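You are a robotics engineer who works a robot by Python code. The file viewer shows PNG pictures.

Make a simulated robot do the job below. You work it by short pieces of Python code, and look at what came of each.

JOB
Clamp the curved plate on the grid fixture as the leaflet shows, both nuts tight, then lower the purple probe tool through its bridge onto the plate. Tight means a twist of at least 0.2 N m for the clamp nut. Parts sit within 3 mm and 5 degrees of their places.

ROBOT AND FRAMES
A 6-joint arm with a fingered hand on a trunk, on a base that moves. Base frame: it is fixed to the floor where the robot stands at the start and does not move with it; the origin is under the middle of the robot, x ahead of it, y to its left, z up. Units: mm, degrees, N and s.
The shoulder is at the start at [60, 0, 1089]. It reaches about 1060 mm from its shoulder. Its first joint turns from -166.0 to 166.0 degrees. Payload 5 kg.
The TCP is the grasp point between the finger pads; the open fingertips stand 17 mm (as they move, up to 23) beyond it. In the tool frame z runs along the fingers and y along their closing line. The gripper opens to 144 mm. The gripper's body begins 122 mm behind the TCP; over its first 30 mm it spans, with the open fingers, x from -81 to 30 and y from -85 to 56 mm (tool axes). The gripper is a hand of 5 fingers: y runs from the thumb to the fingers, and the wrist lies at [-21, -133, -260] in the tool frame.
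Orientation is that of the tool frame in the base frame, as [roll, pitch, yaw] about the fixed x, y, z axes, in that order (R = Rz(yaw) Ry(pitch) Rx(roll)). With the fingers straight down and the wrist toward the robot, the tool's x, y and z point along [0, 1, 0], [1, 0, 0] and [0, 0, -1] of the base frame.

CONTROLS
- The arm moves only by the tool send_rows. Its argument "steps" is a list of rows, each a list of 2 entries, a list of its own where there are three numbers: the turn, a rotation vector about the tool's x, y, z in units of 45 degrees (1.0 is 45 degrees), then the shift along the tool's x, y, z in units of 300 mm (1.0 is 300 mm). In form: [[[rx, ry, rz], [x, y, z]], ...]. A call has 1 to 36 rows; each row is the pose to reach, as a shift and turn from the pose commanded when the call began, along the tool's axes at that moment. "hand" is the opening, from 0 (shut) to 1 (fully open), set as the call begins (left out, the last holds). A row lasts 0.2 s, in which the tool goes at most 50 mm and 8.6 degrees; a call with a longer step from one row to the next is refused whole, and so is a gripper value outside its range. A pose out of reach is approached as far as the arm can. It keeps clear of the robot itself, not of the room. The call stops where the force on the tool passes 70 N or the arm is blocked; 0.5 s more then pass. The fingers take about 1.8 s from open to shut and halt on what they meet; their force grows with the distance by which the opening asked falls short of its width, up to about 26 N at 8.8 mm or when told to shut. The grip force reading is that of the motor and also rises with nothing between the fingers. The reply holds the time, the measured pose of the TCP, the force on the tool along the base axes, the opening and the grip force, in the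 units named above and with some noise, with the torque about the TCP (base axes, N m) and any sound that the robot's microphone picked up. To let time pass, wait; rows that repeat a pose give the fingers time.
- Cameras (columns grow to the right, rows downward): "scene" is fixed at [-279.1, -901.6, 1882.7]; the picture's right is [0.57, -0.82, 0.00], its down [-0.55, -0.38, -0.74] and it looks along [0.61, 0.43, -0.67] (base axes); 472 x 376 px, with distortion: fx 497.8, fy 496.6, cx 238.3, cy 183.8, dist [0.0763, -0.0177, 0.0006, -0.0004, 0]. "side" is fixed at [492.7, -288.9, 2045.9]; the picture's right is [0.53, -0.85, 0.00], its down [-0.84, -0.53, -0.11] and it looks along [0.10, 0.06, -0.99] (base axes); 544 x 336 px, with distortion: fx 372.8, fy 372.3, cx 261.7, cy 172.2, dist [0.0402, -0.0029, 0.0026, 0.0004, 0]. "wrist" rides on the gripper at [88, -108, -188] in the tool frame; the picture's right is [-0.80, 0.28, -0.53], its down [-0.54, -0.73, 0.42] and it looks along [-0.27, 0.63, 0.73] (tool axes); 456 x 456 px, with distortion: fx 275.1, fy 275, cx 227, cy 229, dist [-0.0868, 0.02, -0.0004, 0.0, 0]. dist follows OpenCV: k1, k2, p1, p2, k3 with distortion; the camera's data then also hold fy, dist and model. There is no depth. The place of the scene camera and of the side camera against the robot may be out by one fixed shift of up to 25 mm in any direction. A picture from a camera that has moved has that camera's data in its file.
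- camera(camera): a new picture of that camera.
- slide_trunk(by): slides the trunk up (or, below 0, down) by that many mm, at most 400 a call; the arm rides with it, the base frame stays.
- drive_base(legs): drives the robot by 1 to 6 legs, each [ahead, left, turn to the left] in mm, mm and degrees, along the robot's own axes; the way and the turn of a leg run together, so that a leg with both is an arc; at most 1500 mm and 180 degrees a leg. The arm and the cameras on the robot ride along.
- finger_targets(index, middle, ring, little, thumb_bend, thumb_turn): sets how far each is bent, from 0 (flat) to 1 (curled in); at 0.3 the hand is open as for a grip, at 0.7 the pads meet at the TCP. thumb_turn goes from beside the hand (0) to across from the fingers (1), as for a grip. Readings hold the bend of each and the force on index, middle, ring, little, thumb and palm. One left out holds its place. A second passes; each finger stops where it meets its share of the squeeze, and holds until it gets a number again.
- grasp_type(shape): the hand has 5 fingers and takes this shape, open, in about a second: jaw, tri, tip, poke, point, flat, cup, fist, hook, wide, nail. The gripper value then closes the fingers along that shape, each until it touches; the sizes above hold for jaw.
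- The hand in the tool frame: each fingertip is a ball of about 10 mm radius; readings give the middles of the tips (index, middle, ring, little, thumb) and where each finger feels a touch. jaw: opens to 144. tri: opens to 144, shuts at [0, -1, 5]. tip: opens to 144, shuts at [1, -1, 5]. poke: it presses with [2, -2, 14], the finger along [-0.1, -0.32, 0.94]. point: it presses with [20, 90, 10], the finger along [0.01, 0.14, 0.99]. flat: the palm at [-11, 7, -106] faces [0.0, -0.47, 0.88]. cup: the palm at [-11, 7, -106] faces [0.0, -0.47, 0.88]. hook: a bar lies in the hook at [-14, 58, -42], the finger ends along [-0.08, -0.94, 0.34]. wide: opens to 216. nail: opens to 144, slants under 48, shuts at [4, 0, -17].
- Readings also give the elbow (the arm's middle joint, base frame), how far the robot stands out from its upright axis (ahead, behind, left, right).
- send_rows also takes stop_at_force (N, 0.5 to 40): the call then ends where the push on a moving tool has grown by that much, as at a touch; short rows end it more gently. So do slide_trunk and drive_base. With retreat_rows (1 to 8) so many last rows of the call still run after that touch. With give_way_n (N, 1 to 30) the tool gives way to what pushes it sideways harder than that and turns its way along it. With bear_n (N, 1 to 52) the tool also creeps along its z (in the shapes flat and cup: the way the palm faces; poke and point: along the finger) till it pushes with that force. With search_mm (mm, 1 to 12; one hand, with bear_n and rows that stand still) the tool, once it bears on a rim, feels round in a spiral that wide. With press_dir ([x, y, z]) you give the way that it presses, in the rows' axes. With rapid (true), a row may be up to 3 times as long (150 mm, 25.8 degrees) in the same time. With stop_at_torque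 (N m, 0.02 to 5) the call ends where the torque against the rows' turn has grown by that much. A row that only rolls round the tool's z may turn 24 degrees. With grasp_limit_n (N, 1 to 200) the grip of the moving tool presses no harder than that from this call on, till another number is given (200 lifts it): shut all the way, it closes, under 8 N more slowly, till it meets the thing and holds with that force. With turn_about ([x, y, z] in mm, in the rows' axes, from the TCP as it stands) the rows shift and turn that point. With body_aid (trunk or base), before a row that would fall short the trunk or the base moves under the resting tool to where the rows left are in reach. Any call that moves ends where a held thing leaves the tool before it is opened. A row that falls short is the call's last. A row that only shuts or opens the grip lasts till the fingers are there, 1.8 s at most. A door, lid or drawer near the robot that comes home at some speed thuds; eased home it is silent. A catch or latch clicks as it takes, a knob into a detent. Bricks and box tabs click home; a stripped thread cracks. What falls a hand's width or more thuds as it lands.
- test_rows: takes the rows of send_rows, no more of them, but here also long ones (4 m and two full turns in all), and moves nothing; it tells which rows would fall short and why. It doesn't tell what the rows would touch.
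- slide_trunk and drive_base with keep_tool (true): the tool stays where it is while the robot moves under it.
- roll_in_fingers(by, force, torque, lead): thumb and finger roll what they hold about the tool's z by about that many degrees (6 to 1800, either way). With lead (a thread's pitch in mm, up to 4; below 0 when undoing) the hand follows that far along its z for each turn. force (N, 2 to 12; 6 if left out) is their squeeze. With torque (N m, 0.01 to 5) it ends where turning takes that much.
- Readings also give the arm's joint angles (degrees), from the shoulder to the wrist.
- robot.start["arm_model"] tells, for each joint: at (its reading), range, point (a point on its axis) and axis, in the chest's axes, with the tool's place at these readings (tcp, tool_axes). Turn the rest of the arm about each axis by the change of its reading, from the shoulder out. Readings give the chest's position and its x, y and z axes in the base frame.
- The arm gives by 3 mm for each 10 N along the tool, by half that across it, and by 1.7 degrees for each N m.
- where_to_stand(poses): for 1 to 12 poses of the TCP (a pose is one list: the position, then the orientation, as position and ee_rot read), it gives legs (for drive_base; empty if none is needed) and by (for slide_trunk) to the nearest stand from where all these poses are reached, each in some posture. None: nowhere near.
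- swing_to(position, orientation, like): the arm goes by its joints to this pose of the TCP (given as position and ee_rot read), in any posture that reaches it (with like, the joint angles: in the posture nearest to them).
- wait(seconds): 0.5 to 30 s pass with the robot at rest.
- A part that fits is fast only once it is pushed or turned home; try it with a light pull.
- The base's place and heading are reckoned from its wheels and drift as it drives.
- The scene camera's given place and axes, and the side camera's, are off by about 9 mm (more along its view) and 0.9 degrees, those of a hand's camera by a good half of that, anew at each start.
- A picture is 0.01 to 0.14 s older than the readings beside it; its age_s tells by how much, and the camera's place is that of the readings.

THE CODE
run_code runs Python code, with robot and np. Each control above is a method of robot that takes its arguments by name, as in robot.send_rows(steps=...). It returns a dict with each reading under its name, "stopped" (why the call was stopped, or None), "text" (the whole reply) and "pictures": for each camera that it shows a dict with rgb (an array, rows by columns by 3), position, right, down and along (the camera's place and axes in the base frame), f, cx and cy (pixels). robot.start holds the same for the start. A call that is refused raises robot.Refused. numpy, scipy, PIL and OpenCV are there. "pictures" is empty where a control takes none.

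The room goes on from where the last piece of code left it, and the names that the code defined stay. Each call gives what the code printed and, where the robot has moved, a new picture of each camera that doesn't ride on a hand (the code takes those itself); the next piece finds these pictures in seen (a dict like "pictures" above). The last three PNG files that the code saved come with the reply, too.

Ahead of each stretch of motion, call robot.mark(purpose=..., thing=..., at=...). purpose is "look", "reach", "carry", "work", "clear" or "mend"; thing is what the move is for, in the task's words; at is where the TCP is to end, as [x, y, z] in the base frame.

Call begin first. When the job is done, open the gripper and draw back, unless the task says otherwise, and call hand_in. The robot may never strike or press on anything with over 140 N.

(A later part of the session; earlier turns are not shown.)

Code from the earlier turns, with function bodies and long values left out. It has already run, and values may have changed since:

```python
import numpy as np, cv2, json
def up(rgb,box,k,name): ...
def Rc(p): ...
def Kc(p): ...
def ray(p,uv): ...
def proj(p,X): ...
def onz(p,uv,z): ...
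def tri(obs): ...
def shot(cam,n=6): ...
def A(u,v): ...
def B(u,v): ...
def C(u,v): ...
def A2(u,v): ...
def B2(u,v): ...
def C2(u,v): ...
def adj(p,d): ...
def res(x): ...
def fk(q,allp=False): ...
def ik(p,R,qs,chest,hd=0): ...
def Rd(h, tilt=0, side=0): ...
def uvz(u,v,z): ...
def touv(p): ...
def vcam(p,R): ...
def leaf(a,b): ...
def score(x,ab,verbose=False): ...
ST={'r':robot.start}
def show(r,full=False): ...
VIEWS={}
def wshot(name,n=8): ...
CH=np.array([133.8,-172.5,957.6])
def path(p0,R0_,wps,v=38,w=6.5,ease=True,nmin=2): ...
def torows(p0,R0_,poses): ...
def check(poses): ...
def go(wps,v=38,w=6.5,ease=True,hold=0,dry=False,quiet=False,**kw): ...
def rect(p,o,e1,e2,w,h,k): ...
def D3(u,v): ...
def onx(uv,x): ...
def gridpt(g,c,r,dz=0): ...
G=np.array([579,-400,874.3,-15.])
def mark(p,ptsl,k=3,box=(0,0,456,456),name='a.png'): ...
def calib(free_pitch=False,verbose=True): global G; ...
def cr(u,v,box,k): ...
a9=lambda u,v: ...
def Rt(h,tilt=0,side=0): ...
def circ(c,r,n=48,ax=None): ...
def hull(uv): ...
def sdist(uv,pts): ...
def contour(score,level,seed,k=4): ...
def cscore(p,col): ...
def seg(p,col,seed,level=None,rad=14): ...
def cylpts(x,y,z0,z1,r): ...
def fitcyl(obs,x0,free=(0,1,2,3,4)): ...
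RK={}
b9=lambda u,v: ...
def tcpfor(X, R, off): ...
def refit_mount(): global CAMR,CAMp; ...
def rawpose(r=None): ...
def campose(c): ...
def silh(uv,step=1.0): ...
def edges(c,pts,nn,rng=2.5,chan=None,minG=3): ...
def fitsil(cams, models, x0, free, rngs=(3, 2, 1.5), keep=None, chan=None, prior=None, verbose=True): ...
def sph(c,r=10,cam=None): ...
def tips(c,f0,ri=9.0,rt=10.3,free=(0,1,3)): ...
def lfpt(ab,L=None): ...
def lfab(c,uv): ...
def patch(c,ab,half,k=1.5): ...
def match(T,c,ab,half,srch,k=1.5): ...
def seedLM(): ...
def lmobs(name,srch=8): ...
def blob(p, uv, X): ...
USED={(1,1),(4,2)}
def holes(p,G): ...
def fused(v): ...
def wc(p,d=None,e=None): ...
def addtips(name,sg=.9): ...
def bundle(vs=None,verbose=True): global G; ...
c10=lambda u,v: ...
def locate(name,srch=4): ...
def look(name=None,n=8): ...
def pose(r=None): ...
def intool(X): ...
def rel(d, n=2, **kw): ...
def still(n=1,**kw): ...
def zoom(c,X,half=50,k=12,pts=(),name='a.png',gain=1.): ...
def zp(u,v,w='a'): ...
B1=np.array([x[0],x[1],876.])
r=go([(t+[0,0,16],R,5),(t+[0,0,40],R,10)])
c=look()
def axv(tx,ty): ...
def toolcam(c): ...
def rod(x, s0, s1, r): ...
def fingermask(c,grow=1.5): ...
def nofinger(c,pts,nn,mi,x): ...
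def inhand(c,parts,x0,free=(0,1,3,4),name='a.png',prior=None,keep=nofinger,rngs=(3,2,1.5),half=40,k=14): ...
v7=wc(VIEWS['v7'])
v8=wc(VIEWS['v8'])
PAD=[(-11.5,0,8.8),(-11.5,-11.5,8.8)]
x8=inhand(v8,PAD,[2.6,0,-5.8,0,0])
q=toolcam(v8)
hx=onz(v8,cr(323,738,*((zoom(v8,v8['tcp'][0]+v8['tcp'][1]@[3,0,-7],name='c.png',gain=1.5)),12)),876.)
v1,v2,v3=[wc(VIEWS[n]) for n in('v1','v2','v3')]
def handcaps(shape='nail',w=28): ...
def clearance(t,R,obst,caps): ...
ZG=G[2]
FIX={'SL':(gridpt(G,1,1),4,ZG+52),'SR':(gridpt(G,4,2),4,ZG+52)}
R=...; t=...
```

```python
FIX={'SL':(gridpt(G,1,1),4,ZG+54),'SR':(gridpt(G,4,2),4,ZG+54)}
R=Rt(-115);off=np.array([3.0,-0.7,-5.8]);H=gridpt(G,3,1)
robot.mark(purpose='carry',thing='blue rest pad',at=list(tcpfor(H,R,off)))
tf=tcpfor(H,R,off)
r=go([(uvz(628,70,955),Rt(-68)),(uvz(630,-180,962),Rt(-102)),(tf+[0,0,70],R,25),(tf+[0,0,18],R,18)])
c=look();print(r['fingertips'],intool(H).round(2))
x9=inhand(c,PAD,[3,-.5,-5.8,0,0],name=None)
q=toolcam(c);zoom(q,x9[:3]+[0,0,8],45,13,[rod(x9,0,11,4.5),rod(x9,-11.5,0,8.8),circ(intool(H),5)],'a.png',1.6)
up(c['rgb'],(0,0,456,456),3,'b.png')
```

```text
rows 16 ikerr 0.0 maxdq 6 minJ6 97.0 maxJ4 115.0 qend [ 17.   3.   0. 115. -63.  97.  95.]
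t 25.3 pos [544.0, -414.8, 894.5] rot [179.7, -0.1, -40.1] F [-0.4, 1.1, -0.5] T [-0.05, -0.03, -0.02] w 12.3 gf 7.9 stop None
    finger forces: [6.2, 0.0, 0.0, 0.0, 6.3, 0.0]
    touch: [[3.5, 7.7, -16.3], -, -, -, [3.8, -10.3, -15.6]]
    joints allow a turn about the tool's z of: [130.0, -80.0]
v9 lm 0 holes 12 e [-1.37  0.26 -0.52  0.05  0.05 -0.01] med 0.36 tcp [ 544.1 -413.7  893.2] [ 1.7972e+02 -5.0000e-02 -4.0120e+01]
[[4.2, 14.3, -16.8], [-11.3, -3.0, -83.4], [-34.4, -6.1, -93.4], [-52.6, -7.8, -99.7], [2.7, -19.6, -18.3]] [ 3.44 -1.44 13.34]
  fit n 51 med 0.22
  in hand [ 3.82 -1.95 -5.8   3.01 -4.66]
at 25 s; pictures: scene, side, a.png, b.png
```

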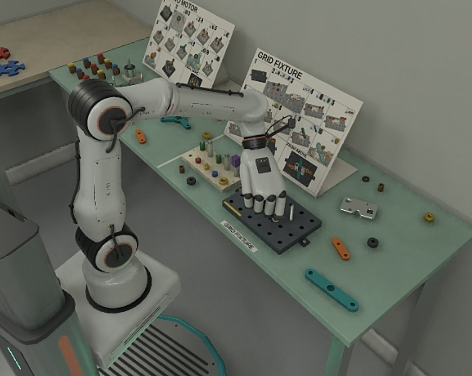

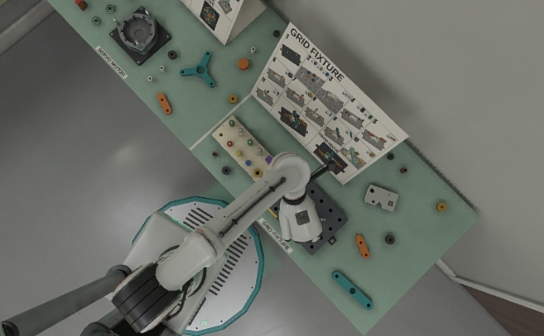

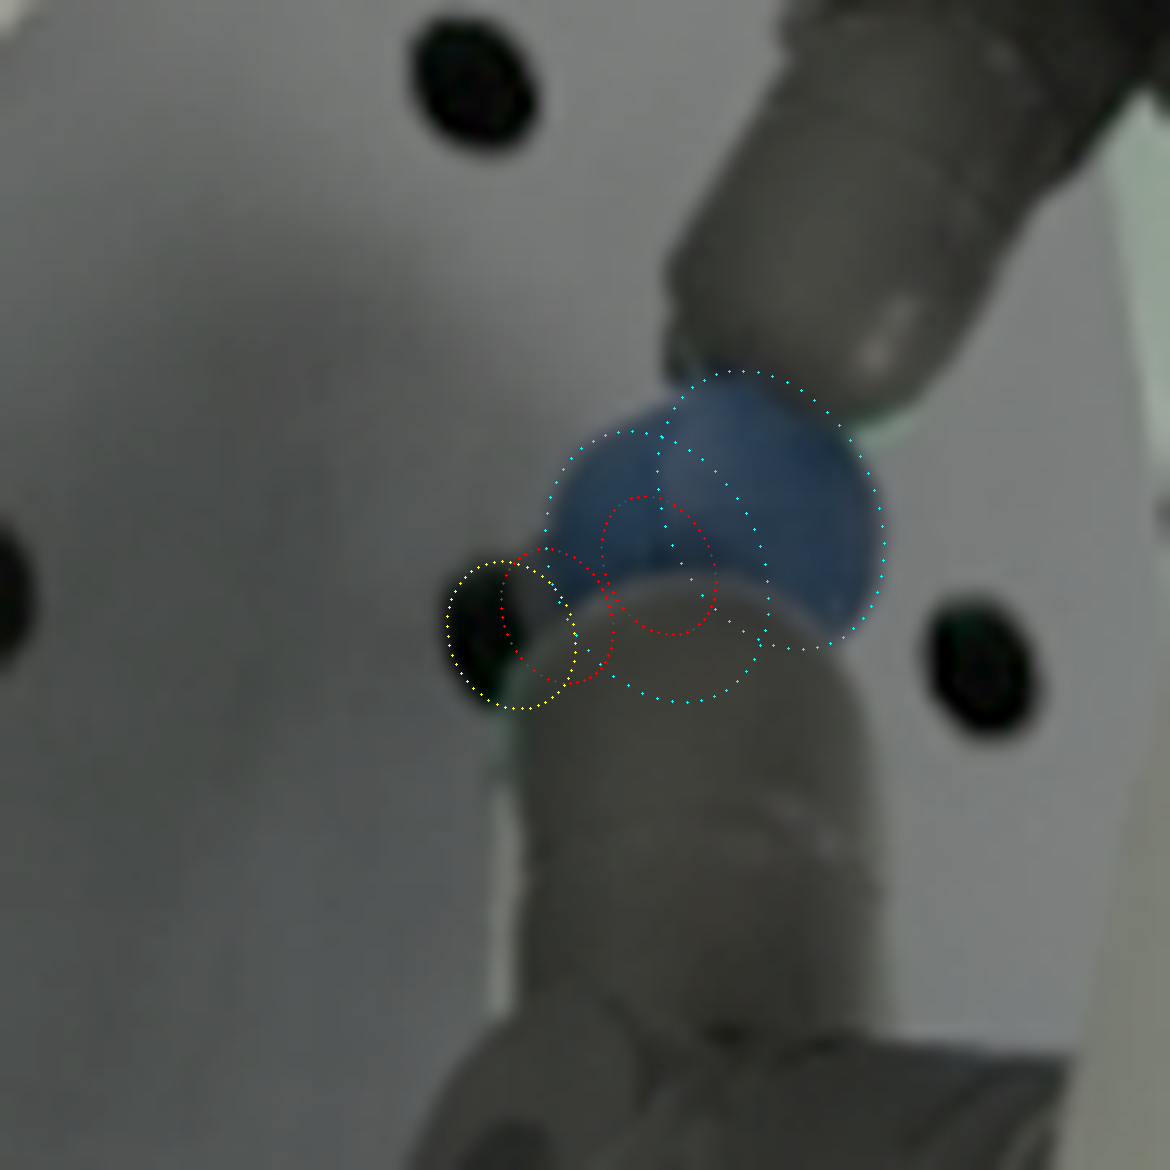

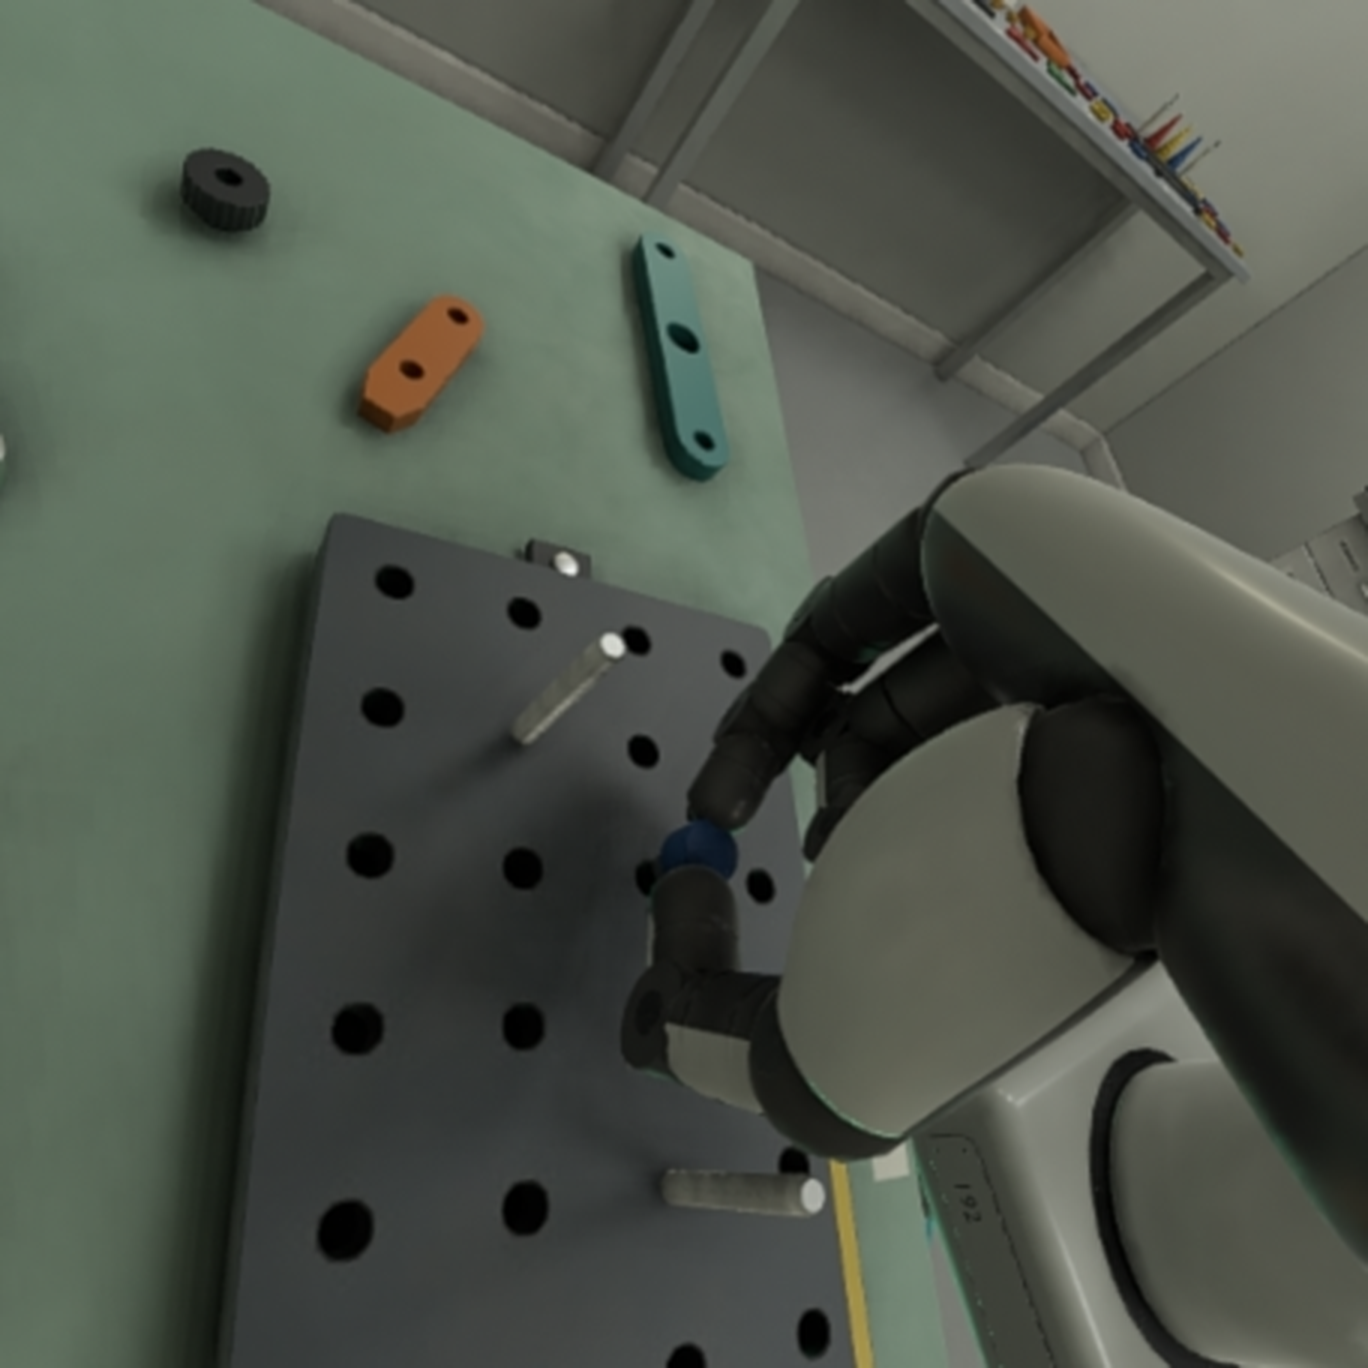

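```python
bundle(verbose=False);c=locate('v9');H=gridpt(G,3,1);print(intool(H).round(2))
x9=inhand(c,PAD,[3,-.5,-5.8,0,0],free=(0,1),name=None)
off=np.array([x9[0],x9[1],-5.8]);R=Rt(-115);tf=tcpfor(H,R,off)
r=go([(tf+[0,0,13],R),(tf+[0,0,-1.5],R)],v=3,ease=False,stop_at_force=3)
c=look();print(r['fingertips'],intool(H).round(2))
x=inhand(c,PAD,[3,-.5,-5.8,0,0],name=None)
q=toolcam(c);zoom(q,x[:3],45,13,[rod(x,-11.5,0,8.8),circ(intool(H),5)],'a.png',1.6)
```

```text
d [ 2.85  0.88 -1.57  0.42 -0.31 -0.06] +- [0.35 0.28 0.55 0.04 0.04 0.06] G [ 572.5  -400.98  879.47  -14.75] +- [0.27 0.28 0.57 0.06] med 0.64
v9 lm 0 holes 12 e [-0.31  0.06 -0.23  0.03  0.05 -0.01] med 0.24 tcp [ 545.1 -413.9  893.5] [ 1.797e+02 -6.000e-02 -4.011e+01]
[ 3.1  -0.93 14.04]
  fit n 47 med 0.15
  in hand [ 3.67 -1.65 -5.8   0.    0.  ]
rows 8 ikerr 0.0 maxdq 1 minJ6 94.0 maxJ4 117.0 qend [ 17.   4.   0. 117. -62.  94.  98.]
t 27.6 pos [544.0, -414.4, 873.6] rot [-179.8, -0.2, -40.1] F [1.4, 0.1, 0.6] T [-0.01, -0.03, -0.02] w 12.3 gf 7.8 stop stopped in row 8: the force on the tool changed by as much as was asked; the commanded pose now lies on the row's line, as far along as the tool got
    finger forces: [6.6, 0.0, 0.0, 0.0, 7.4, 0.0]
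    touch: [[3.7, 6.2, -16.2], -, -, -, [4.0, -9.3, -17.4]]
    joints allow a turn about the tool's z of: [120.0, -80.0]
    stopped in row 8: the force on the tool changed by as much as was asked; the commanded pose now lies on the row's line, as far along as the tool got
v10 lm 0 holes 8 e [ 0.63 -0.43  0.72  0.01 -0.    0.  ] med 0.33 tcp [ 544.9 -414.4  874. ] [-1.7983e+02 -1.7000e-01 -4.0100e+01]
[[4.2, 14.3, -16.8], [-11.3, -3.0, -83.4], [-34.4, -6.1, -93.4], [-52.6, -7.8, -99.7], [2.7, -19.6, -18.3]] [ 2.92 -1.45 -5.46]
  fit n 52 med 0.15
  in hand [ 3.63 -1.33 -5.8   1.83 -1.66]
at 28 s; pictures: scene, side, a.png
```

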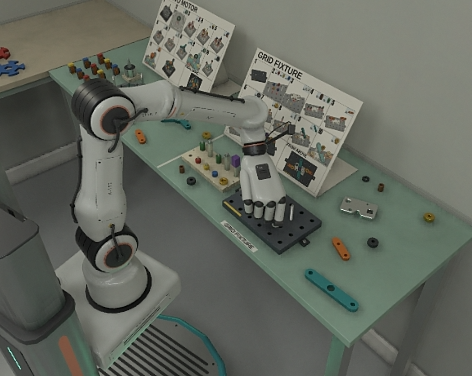

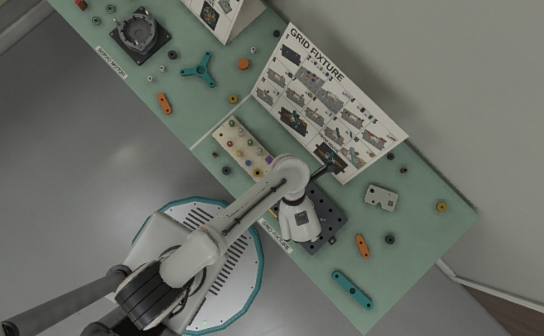

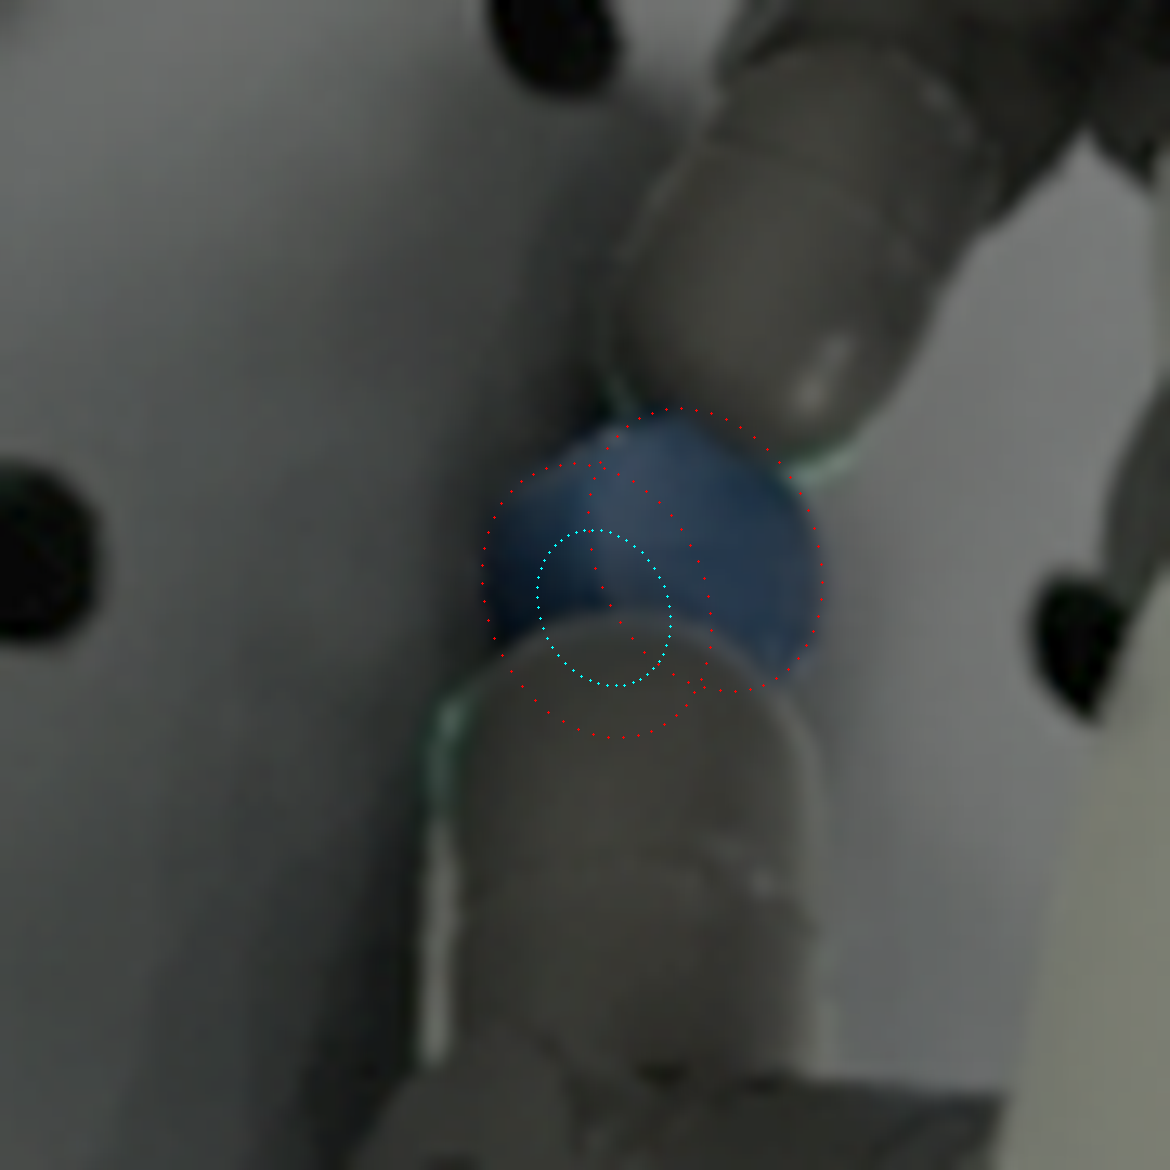

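```python
USED.add((3,1));FIX['B']=(gridpt(G,3,1),9,ZG+12)
v1,v3,v4,v5,v8=[wc(VIEWS[n]) for n in('v1','v3','v4','v5','v8')]
ZR=875.6
x=fitsil([v4,v5],lambda x:cylpts(*x),[B1[0],B1[1],875.5,886.5,9],(0,1,2,3,4));print('blue1',x.round(2),touv(x[:3]).round(1))
for n,uu,vv,h,cams in[('red',631.4,68,11.5,[v1,v4]),('yellow',631.4,26,11.5,[v1]),('blue2',631.4,-16,11.5,[v1]),('green1',679.6,110,22,[v4,v5]),('green2',679.6,26,22,[v1])]:
    X=uvz(uu,vv,ZR);x=fitsil(cams,lambda x:cylpts(*x),[X[0],X[1],ZR,ZR+h,8.8],(0,1,2,3,4) if len(cams)>1 else (0,1,3,4));print(n,x.round(2),touv(x[:3]).round(1))
RACK={'red':(uvz(631.4,68,ZR),9,ZR+21),'yellow':(uvz(631.4,26,ZR),9,ZR+21),'blue2':(uvz(631.4,-16,ZR),9,ZR+12),'bush':(uvz(631.4,-58,ZR),13,ZR+6),
'green1':(uvz(679.6,110,ZR),9,ZR+32),'post1':(uvz(679.6,68,ZR),9,ZR+62),'green2':(uvz(679.6,26,ZR),9,ZR+32),'post2':(uvz(679.6,-16,ZR),9,ZR+62),'probe':(uvz(679.6,-58,ZR),13,ZR+74),
'sp1':(uvz(575,80,858),8,880),'blk1':(uvz(566,18,858),15,872)}
def scan(X,obst,hs,off=(3.2,-.5,-5.8),caps=None,skip=()):
    for h in hs:
        R=Rt(h);t=tcpfor(X,R,off);cl=clearance(t,R,{k:v for k,v in obst.items() if k not in skip},caps or handcaps());k=sorted(cl,key=cl.get)[:2]
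        print(h,[(a,cl[a]) for a in k],end=' | ')
    print()
scan(RACK['red'][0],RACK,range(-130,-40,10),skip=('red',))
scan(RACK['yellow'][0],RACK,range(-130,-40,10),skip=('red','yellow'))
scan(RACK['blue2'][0],RACK,range(-130,-40,10),skip=('red','yellow','blue2'))
scan(gridpt(G,3,2),FIX,range(-160,-110,10))
scan(gridpt(G,2,1),{**FIX,'red':(gridpt(G,3,2),9,ZG+21)},range(-150,-30,10))
scan(gridpt(G,2,2),{**FIX,'red':(gridpt(G,3,2),9,ZG+21),'yel':(gridpt(G,2,1),9,ZG+21)},range(-150,-50,10))
```

```text
fit n 115 med 0.08
blue1 [638.15 -57.65 875.32 886.63   8.68] [631.3 109.5 875.3]
  fit n 117 med 0.1
red [627.63 -98.05 876.1  887.13   8.55] [631.6  67.7 876.1]
  fit n 61 med 0.13
yellow [ 617.1  -138.65  875.6   887.43    8.45] [632.   25.8 875.6]
  fit n 60 med 0.06
blue2 [ 606.93 -179.01  875.6   886.64    8.51] [632.6 -15.8 875.6]
  fit n 153 med 0.14
green1 [684.88 -69.36 875.9  901.01   8.51] [679.5 110.3 875.9]
  fit n 75 med 0.05
green2 [ 664.08 -150.51  875.6   899.89    8.47] [680.4  26.5 875.6]
-130 [('green1', -10.2), ('yellow', 7.1)] | -120 [('green1', -2.2), ('yellow', 1.0)] | -110 [('yellow', -4.8), ('green1', 7.1)] | -100 [('yellow', -8.1), ('green1', 16.7)] | -90 [('yellow', -9.2), ('green2', 25.8)] | -80 [('yellow', -6.8), ('green2', 18.1)] | -70 [('yellow', -1.6), ('green2', 10.8)] | -60 [('yellow', 4.2), ('green2', 4.6)] | -50 [('green2', 0.9), ('yellow', 9.2)] | 
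-130 [('post1', -13.4), ('blue2', 8.2)] | -120 [('post1', -6.7), ('blue2', 3.3)] | -110 [('blue2', -0.9), ('post1', 0.7)] | -100 [('blue2', -3.5), ('post1', 9.6)] | -90 [('blue2', -4.2), ('post1', 18.8)] | -80 [('blue2', -2.8), ('post2', 13.9)] | -70 [('blue2', 0.5), ('post2', 4.0)] | -60 [('post2', -5.9), ('blue2', 4.8)] | -50 [('post2', -12.0), ('blue2', 9.5)] | 
-130 [('green2', -10.2), ('bush', 5.7)] | -120 [('green2', -2.2), ('bush', 1.8)] | -110 [('bush', -1.3), ('green2', 7.1)] | -100 [('bush', -3.3), ('post1', 16.1)] | -90 [('bush', -3.8), ('probe', 17.7)] | -80 [('bush', -3.1), ('probe', 8.4)] | -70 [('bush', -1.0), ('probe', -1.0)] | -60 [('probe', -10.1), ('bush', 2.3)] | -50 [('probe', -12.0), ('bush', 6.3)] | 
-160 [('B', -1.2), ('SL', 17.3)] | -150 [('B', 3.2), ('SL', 20.7)] | -140 [('B', 7.9), ('SR', 16.0)] | -130 [('SR', 10.4), ('B', 12.3)] | -120 [('SR', 4.0), ('B', 16.8)] | 
-150 [('SL', 6.6), ('B', 16.4)] | -140 [('SL', 11.6), ('B', 11.7)] | -130 [('B', 6.9), ('SL', 11.3)] | -120 [('B', 1.9), ('SL', 5.8)] | -110 [('B', -2.4), ('SL', -0.4)] | -100 [('SL', -7.0), ('B', -5.2)] | -90 [('SL', -11.0), ('B', -6.2)] | -80 [('SL', -8.9), ('B', -4.7)] | -70 [('SL', -1.9), ('B', -1.2)] | -60 [('red', 3.0), ('B', 3.2)] | -50 [('red', 1.2), ('B', 7.9)] | -40 [('red', 2.2), ('B', 12.3)] | 
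-150 [('SL', -3.6), ('yel', 2.8)] | -140 [('SL', -4.2), ('B', 6.7)] | -130 [('SL', 0.9), ('red', 6.1)] | -120 [('red', 0.0), ('SL', 8.2)] | -110 [('red', -5.8), ('yel', 11.1)] | -100 [('red', -9.5), ('SR', 6.5)] | -90 [('red', -9.5), ('SR', 7.1)] | -80 [('red', -8.0), ('SR', 13.0)] | -70 [('red', -2.9), ('SL', 7.7)] | -60 [('SL', -1.4), ('red', 2.8)] |
at 28 s; pictures: none, as the robot has not moved
```

```python
def handcaps(shape='nail',w=24):
    o=(w-28)/2
    if shape=='nail':
        return [((3.8,23.5+o,-16),(6,41+o*.8,-38),8.8),((6,41+o*.8,-38),(9,58+o*.3,-66),10.5),((9,58+o*.3,-66),(12,48,-101),12),
        ((3.3,-25.5-o,-18),(4,-53-o,-25),10.5),((4,-53-o,-25),(6,-61-o*.3,-75),13.5),((6,-58,-80),(0,-55,-130),22),
        ((-12,-5,-67),(-12,17,-44),10),((-12,17,-44),(-12,43,-52),10.5),((-12,43,-52),(-12,48,-100),11),
        ((-35,-10,-78),(-35,12,-53),10),((-35,12,-53),(-35,38,-58),10.5),((-35,38,-58),(-35,45,-100),11),
        ((-52,-11,-88),(-55,8,-66),10),((-55,8,-66),(-58,32,-70),10),((-58,32,-70),(-60,40,-105),11)]
X=uvz(632,-58,ZR);x=fitsil([v1,v3],lambda x:cylpts(*x),[X[0],X[1],ZR,ZR+5,12.5],(0,1,2,3,4));print('bush',x.round(2),touv(x[:3]).round(1));RK['bush']=x
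RACK['bush']=(np.r_[x[:2],ZR],x[4],x[3])
for k in('red','yellow'): RACK[k+'_t']=(RACK[k][0],4,ZR+21);RACK[k]=(RACK[k][0],8.7,ZR+12)
for k in('green1','green2'): RACK[k+'_t']=(RACK[k][0],3.5,ZR+32);RACK[k]=(RACK[k][0],8.7,ZR+25)
hs=[-125,-120,-115,-110,-105,-75,-70,-65,-60]
scan(RACK['red'][0],RACK,hs,skip=('red','red_t'))
scan(RACK['yellow'][0],RACK,hs,skip=('red','yellow','red_t','yellow_t'))
scan(RACK['blue2'][0],RACK,hs,skip=('red','yellow','blue2','red_t','yellow_t'))
```

```text
fit n 154 med 0.16
bush [ 595.4  -220.05  877.01  883.53   12.92] [632.1 -58.5 877. ]
-125 [('green1', -4.5), ('green1_t', -0.3)] | -120 [('green1', -0.7), ('green1_t', 3.8)] | -115 [('yellow', 3.2), ('green1', 3.6)] | -110 [('yellow_t', 1.5), ('yellow', 1.6)] | -105 [('yellow_t', -0.7), ('yellow', 0.2)] | -75 [('yellow', 1.6), ('yellow_t', 2.6)] | -70 [('yellow', 3.3), ('yellow_t', 5.1)] | -65 [('yellow', 5.2), ('yellow_t', 7.8)] | -60 [('yellow', 7.2), ('green2', 9.4)] | 
-125 [('post1', -9.2), ('blue2', 6.9)] | -120 [('post1', -6.7), ('blue2', 4.8)] | -115 [('post1', -3.3), ('blue2', 2.9)] | -110 [('post1', 0.7), ('blue2', 1.3)] | -105 [('blue2', -0.0), ('post1', 5.1)] | -75 [('blue2', 1.3), ('post2', 8.9)] | -70 [('blue2', 3.0), ('post2', 4.0)] | -65 [('post2', -0.9), ('blue2', 4.9)] | -60 [('post2', -5.8), ('blue2', 6.9)] | 
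-125 [('green2', -4.5), ('green2_t', -0.3)] | -120 [('green2', -0.7), ('bush', 3.6)] | -115 [('bush', 2.0), ('green2', 3.6)] | -110 [('bush', 0.7), ('green2', 8.0)] | -105 [('bush', -0.3), ('green2', 12.5)] | -75 [('bush', 0.2), ('probe', 3.7)] | -70 [('probe', -1.0), ('bush', 1.3)] | -65 [('probe', -5.5), ('bush', 2.8)] | -60 [('probe', -10.0), ('bush', 4.4)] |
at 28 s; pictures: none, as the robot has not moved
```

```python
def release_go(wps,hand=0.17,**kw):
    p0,R0_=pose();ps=path(p0,R0_,wps,kw.pop('v',38),kw.pop('w',6.5))
    worst,dq,Q=check(ps);print('rows',len(ps),'ikerr',round(worst,1),'maxdq',round(dq),'minJ6',Q[:,5].min().round(),'maxJ4',Q[:,3].max().round(),'qend',Q[-1].round())
    if worst>3 or len(ps)>36: raise Exception('path')
    t=np.array(p0)
    robot.mark(purpose='clear',thing=ST.get('thing','part'),at=list(map(float,t)))
    show(robot.send_rows(steps=[[[0,0,0],[0,0,0]]],hand=hand))
    robot.mark(purpose='reach',thing=ST['next'],at=list(map(float,wps[-1][0])))
    return show(robot.send_rows(steps=torows(p0,R0_,ps),**kw))
NM=np.array([3.4,-0.9,-6.])
t,R=pose();Rg=Rt(-62);X=np.array([627.6,-98.05,ZR]);tf=tcpfor(X,Rg,NM)
ST['thing']='blue rest pad';ST['next']='red locating pin'
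r=release_go([(t+[0,0,25],R,12),(t+[0,0,75],R,30),(uvz(625,-130,966),Rt(-95)),(tf+[0,0,80],Rg,30),(tf+[0,0,16],Rg,18)])
c=look();print(r['fingertips'],intool(X).round(2))
x=fitsil([c],lambda x:cylpts(*x),[X[0],X[1],ZR,ZR+11.4,8.7],(0,1),keep=nofinger);print(x.round(2))
zoom(c,X,50,12,[cylpts(*x)],'a.png',1.5)
```

```text
rows 20 ikerr 0.0 maxdq 7 minJ6 90.0 maxJ4 117.0 qend [-28.   2.   0. 117. -63.  90.  93.]
t 29.1 pos [543.6, -414.3, 874.0] rot [-179.9, -0.2, -40.1] F [-0.7, 0.0, 1.7] T [-0.04, 0.03, -0.03] w 27.6 gf 0.0 stop None
    mean force: [0.28, -0.15, 1.07]
    finger forces: [2.2, 0.0, 0.0, 0.1, 0.0, 0.0]
    touch: [[9.1, 19.1, -5.3], -, -, -, -]
    joints allow a turn about the tool's z of: [120.0, -80.0]
t 33.7 pos [624.5, -98.8, 885.0] rot [-180.0, 0.3, 13.1] F [-0.7, 0.2, -0.1] T [-0.02, -0.01, 0.02] w 25.2 gf 0.1 stop None
    finger forces: [0.1, 0.0, 0.0, 0.0, 0.1, 0.0]
    joints allow a turn about the tool's z of: [130.0, -70.0]
v11 lm 49 holes 6 e [ 0.08  0.42  0.07  0.05  0.01 -0.04] med 0.12 tcp [623.9 -98.  884.9] [-179.9     0.23   13.04]
[[2.5, 23.2, -15.8], [-12.8, -4.7, -66.9], [-35.0, -8.8, -79.6], [-52.7, -11.8, -88.2], [3.2, -22.2, -17.7]] [3.61 0.9  9.25]
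  fit n 39 med 0.13
[626.86 -98.05 875.6  887.     8.7 ]
at 34 s; pictures: scene, side, a.png
```

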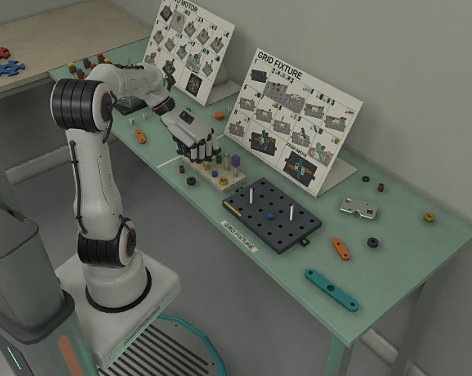

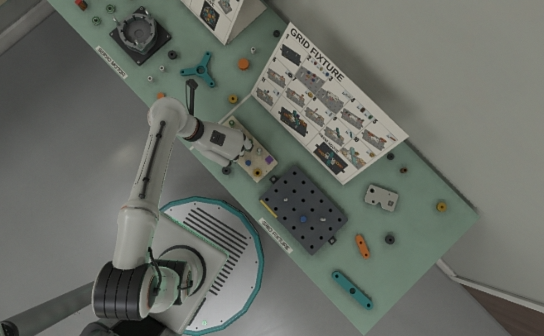

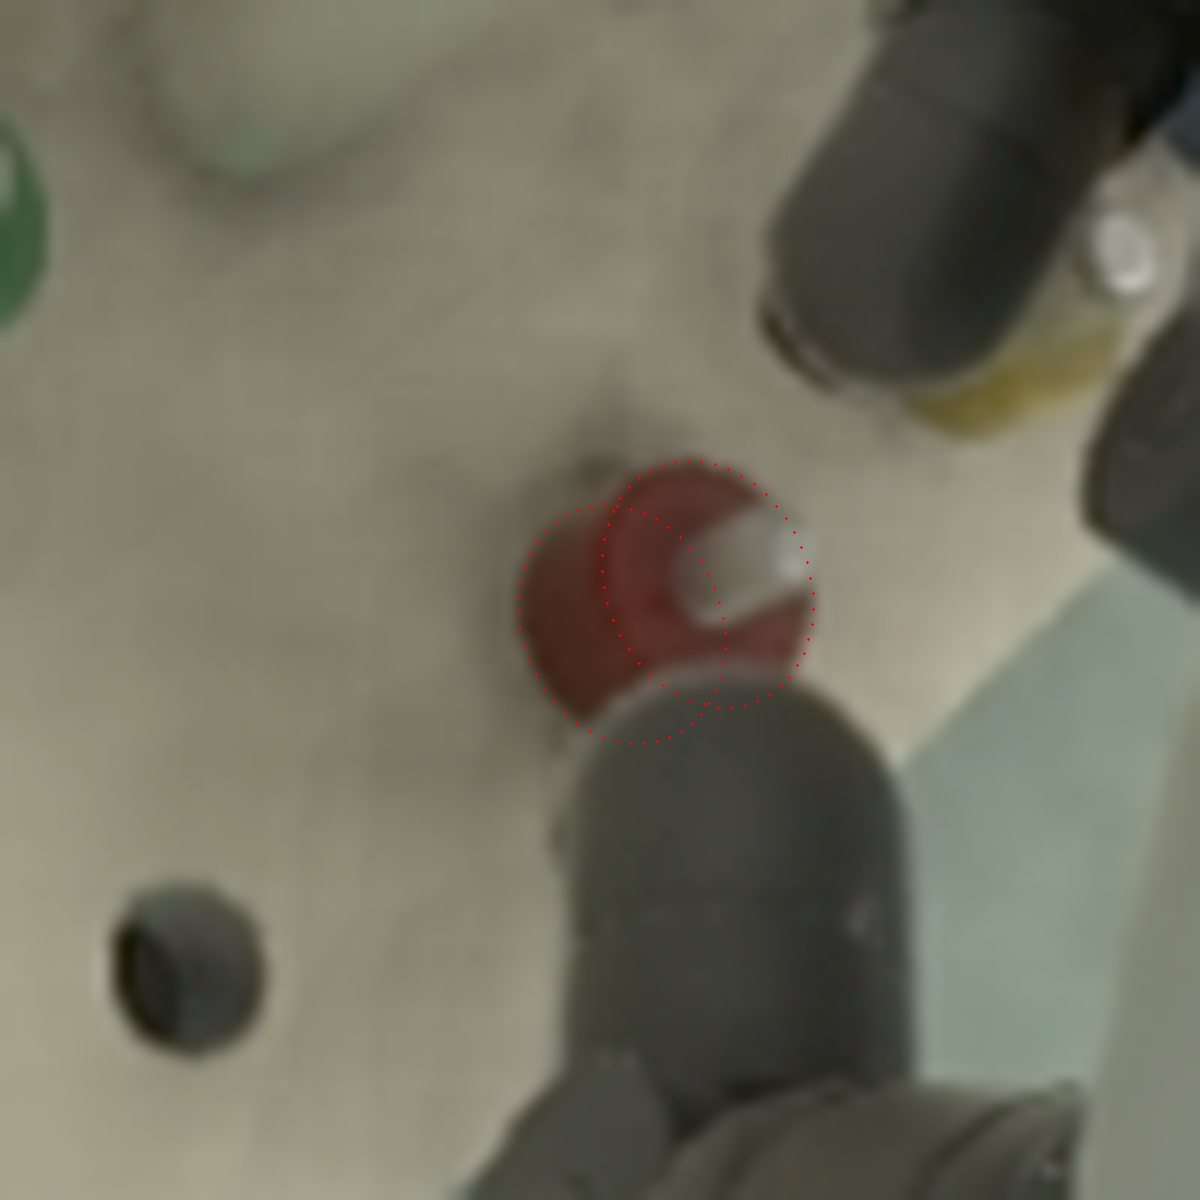

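```python
def touchdown(X,Rg,NM,above=5,below=3,f=2.5):
    tf=tcpfor(X,Rg,NM)
    return go([(tf+[0,0,above],Rg,5),(tf+[0,0,-below],Rg,3)],ease=False,stop_at_force=f,quiet=True)
X=np.r_[x[:2],ZR];NM=np.array([3.3,-0.6,-6.])
r=touchdown(X,Rg,NM,8)
c=look();print(intool(X).round(2))
if abs(intool(X)[2]+6)<1.3:
    r=still(1,hand=0,grasp_limit_n=8,bear_n=2)
    c=look();print(intool(X).round(2),r['fingertips'])
    xa=inhand(c,[PAD[0]],[*intool(X),0,0],free=(0,1),name='a.png')
```

```text
t 35.5 pos [623.0, -100.5, 870.4] rot [179.9, 0.3, 13.0] F [0.4, -0.5, 1.1] T [-0.02, 0.0, -0.03] w 24.9 gf 0.1 stop stopped in row 6: the force on the tool changed by as much as was asked; the commanded pose now lies on the row's line, as far along as the tool got
    finger forces: [1.3, 0.1, 0.0, 0.0, 0.0, 0.0]
    touch: [[8.8, 17.2, -4.7], -, -, -, -]
    joints allow a turn about the tool's z of: [130.0, -70.0]
    stopped in row 6: the force on the tool changed by as much as was asked; the commanded pose now lies on the row's line, as far along as the tool got
v12 lm 43 holes 6 e [ 0.72  0.61  0.17  0.11 -0.03  0.03] med 0.15 tcp [623.5 -99.8 870.5] [-179.94    0.21   13.01]
[ 3.6  -0.92 -5.14]
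t 37.4 pos [622.8, -99.4, 869.5] rot [179.9, 0.3, 13.1] F [0.5, 0.4, 2.4] T [-0.02, 0.02, 0.05] w 13.5 gf 8.1 stop None
    finger forces: [8.2, 0.0, 0.0, 0.0, 6.1, 0.0]
    touch: [[5.4, 8.2, -14.6], -, -, -, [4.8, -9.8, -18.7]]
    joints allow a turn about the tool's z of: [130.0, -70.0]
v13 lm 43 holes 6 e [ 0.53  0.85  0.11  0.16 -0.02  0.01] med 0.12 tcp [623.4 -99.7 869.8] [-179.93    0.21   13.07]
[ 3.75 -0.85 -5.86] [[5.0, 15.3, -16.0], [-12.4, -4.2, -82.1], [-36.3, -8.2, -92.2], [-52.2, -8.0, -98.8], [3.4, -19.6, -18.9]]
  fit n 27 med 0.2
  in hand [ 4.55 -0.57 -5.86  0.    0.  ]
at 37 s; pictures: scene, side, a.png
```

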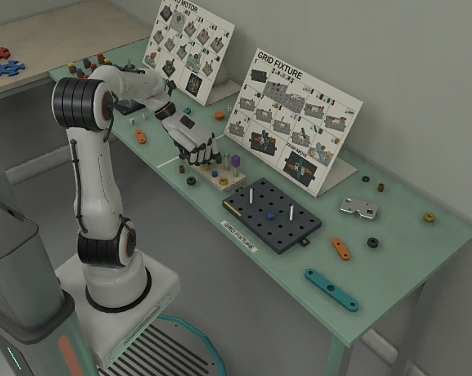

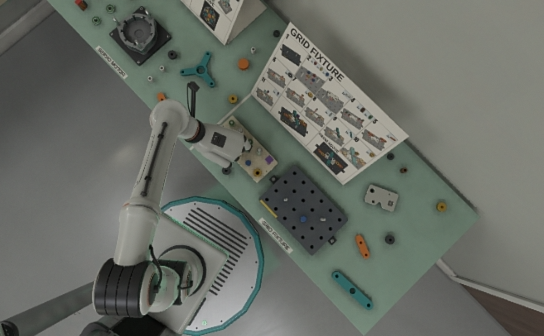

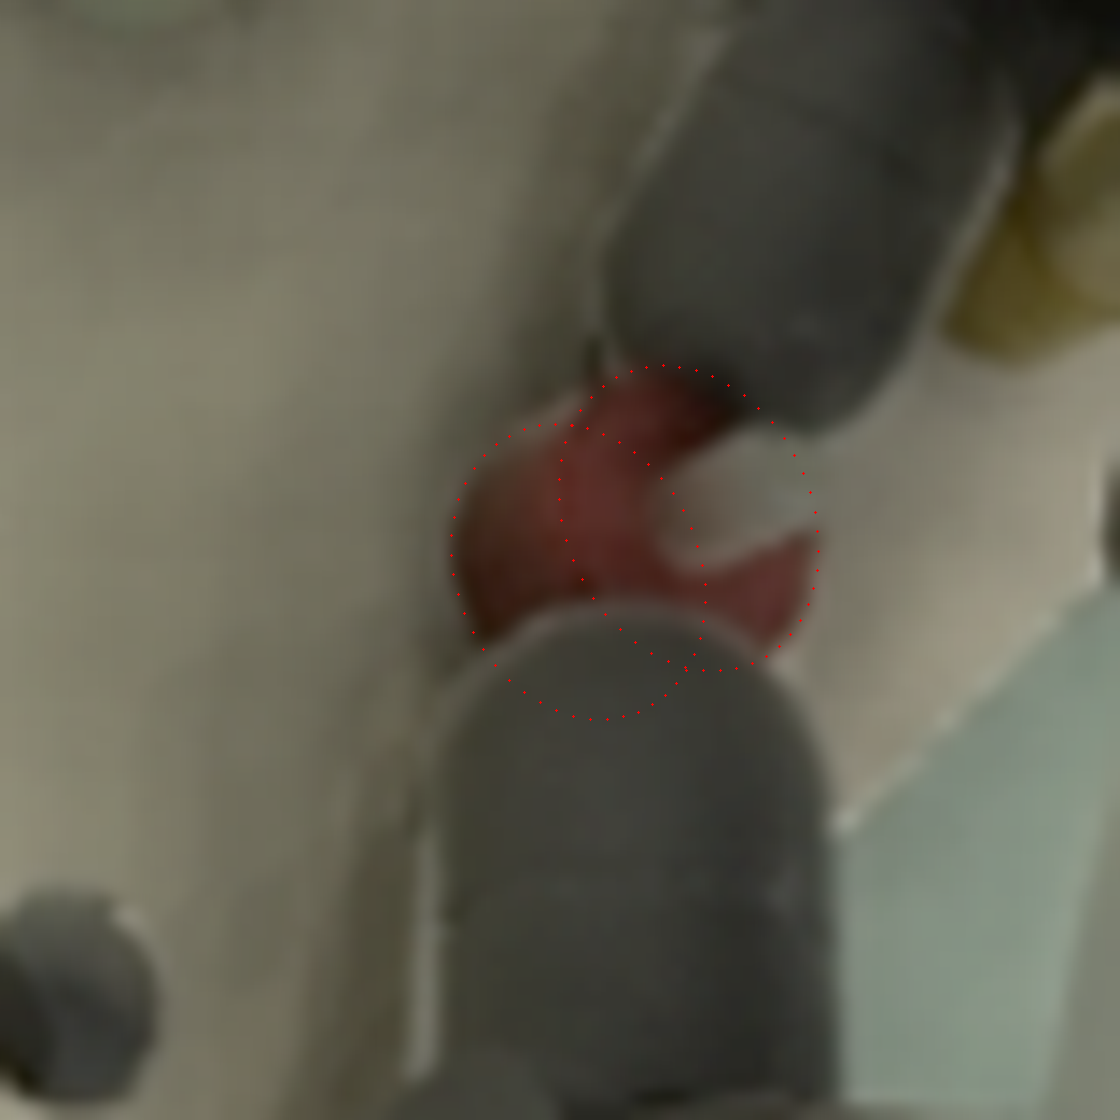

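```python
def carry_pin(thing,cr_,h,off,via,hover=18,zc=958):
    t,R0_=pose();R=Rt(h);H=gridpt(G,*cr_);tf=tcpfor(H,R,off)
    robot.mark(purpose='carry',thing=thing,at=list(map(float,tf)))
    r=go([(t+[0,0,16],R0_,7),(np.r_[t[:2],zc-15],R0_,25)]+via+[(np.r_[tf[:2],zc-10],R,25),(tf+[0,0,hover],R,18)])
    c=look();print(r['fingertips'],'hole in tool',intool(H).round(2));return c,H,R
c,H,R=carry_pin('red locating pin',(3,2),-135,[4,-1,-5.8],[(uvz(632,20,965),Rt(-70)),(uvz(660,-200,965),Rt(-120))])
x=inhand(c,[PAD[0]],[4,-1,-5.8,0,0],free=(0,1),name=None)
x2=inhand(c,PAD,[4,-1,-5.8,0,0],name=None)
q=toolcam(c);zoom(q,x[:3]+[0,0,5],40,14,[rod(x,0,11,4.5),rod(x,-11.5,0,8.8),circ(intool(H),5)],'a.png',1.6)
```

```text
rows 21 ikerr 0.0 maxdq 5 minJ6 87.0 maxJ4 118.0 qend [ 19.  16.   0.  99. -63. 112. 101.]
t 42.1 pos [583.6, -422.5, 890.7] rot [-179.9, -0.2, -60.1] F [-0.2, -0.1, -0.6] T [0.01, 0.01, 0.0] w 13.3 gf 8.1 stop None
    finger forces: [6.0, 0.0, 0.0, 0.0, 5.8, 0.0]
    touch: [[5.2, 8.2, -15.7], -, -, -, [4.7, -9.2, -18.0]]
    joints allow a turn about the tool's z of: [100.0, -100.0]
v14 lm 0 holes 12 e [-0.4  -0.97 -0.29  0.02  0.01 -0.04] med 0.35 tcp [ 584.  -423.6  889.9] [-1.7987e+02 -1.2000e-01 -6.0130e+01]
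[[5.0, 15.3, -16.0], [-11.6, -3.0, -83.3], [-35.8, -7.2, -93.0], [-52.4, -7.3, -99.7], [3.4, -19.6, -18.9]] hole in tool [ 2.92 -1.48 10.42]
  fit n 28 med 0.14
  in hand [ 4.62 -1.3  -5.8   0.    0.  ]
  fit n 50 med 0.13
  in hand [ 4.65 -1.51 -5.8  -0.9  -6.33]
at 42 s; pictures: scene, side, a.png
```

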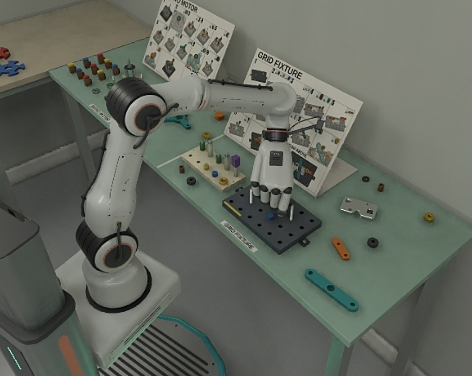

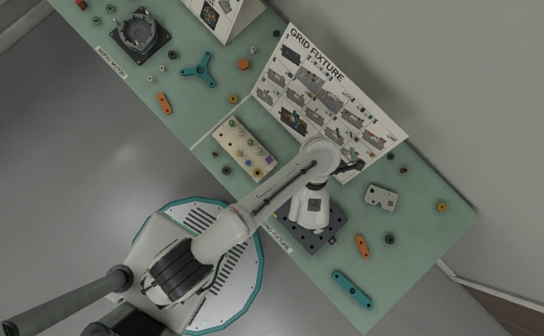

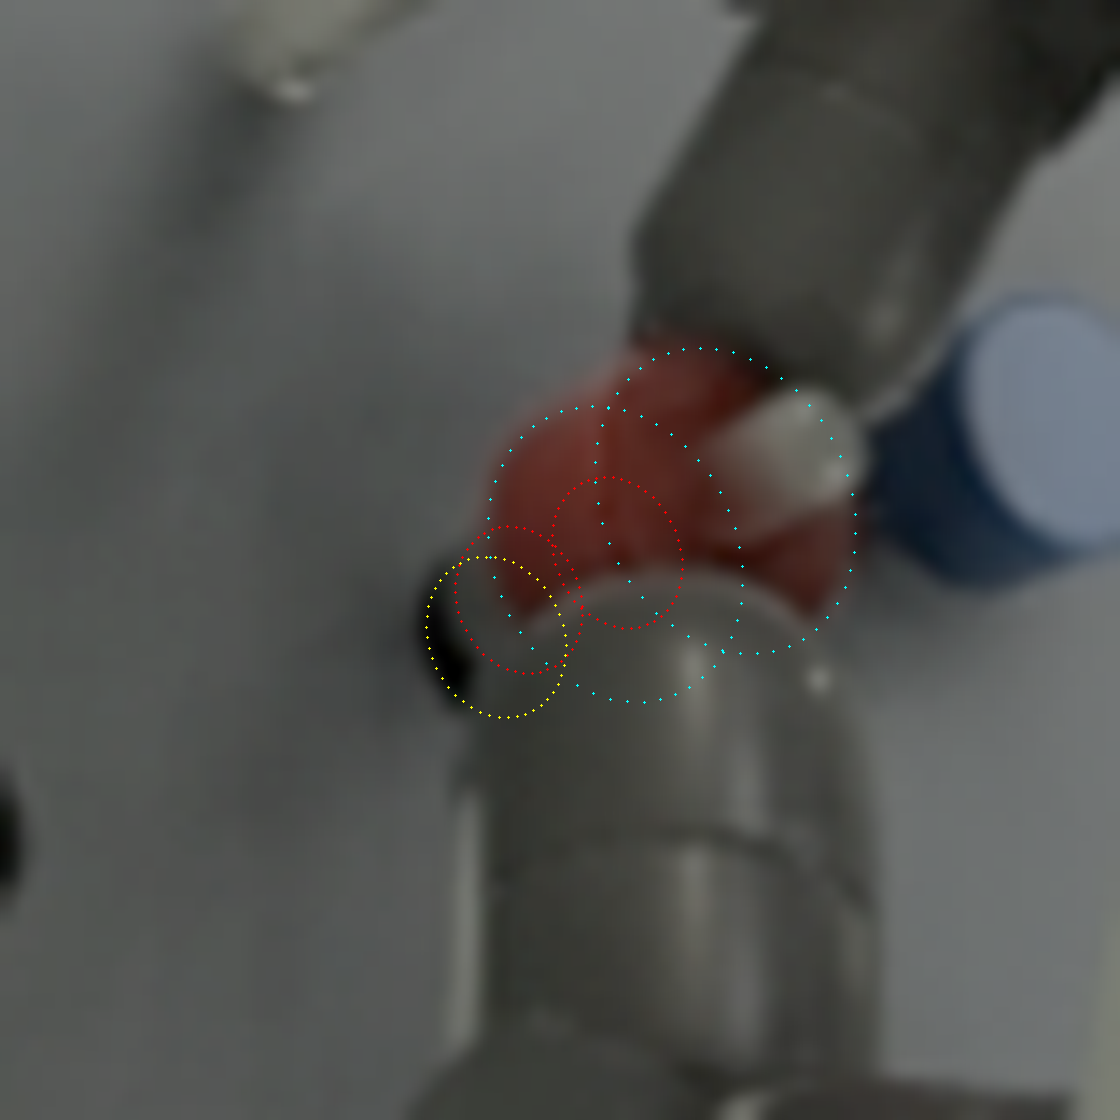

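```python
def insert(H,R,off,first=13,below=1.5,f=3,v=3):
    tf=tcpfor(H,R,off)
    r=go([(tf+[0,0,first],R),(tf+[0,0,-below],R)],v=v,ease=False,stop_at_force=f,quiet=True)
    c=look();print(r['fingertips'],'target in tool',intool(H).round(2));return c
c=insert(H,R,[4.0,-1.5,-5.8],14)
x=inhand(c,[PAD[0]],[4,-1,-5.8,0,0],free=(0,1))
```

```text
t 44.3 pos [582.7, -423.2, 874.3] rot [-179.9, -0.2, -60.1] F [0.1, 1.9, 0.4] T [-0.03, 0.01, -0.01] w 13.4 gf 8.5 stop stopped in row 6: the force on the tool changed by as much as was asked; the commanded pose now lies on the row's line, as far along as the tool got
    finger forces: [6.2, 0.0, 0.0, 0.0, 6.5, 0.0]
    touch: [[4.7, 7.3, -15.7], -, -, -, [4.4, -9.7, -18.4]]
    joints allow a turn about the tool's z of: [100.0, -100.0]
    stopped in row 6: the force on the tool changed by as much as was asked; the commanded pose now lies on the row's line, as far along as the tool got
v15 lm 0 holes 8 e [ 0.46 -0.07 -0.98  0.06 -0.03 -0.01] med 0.3 tcp [ 583.4 -422.7  873.9] [-1.7981e+02 -1.3000e-01 -6.0110e+01]
[[5.0, 15.3, -16.0], [-11.6, -3.0, -83.3], [-35.8, -7.2, -93.0], [-52.4, -7.3, -99.7], [3.4, -19.6, -18.9]] target in tool [ 4.02 -1.58 -5.58]
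  fit n 28 med 0.14
  in hand [ 4.82 -0.71 -5.8   0.    0.  ]
at 44 s; pictures: scene, side, a.png
```

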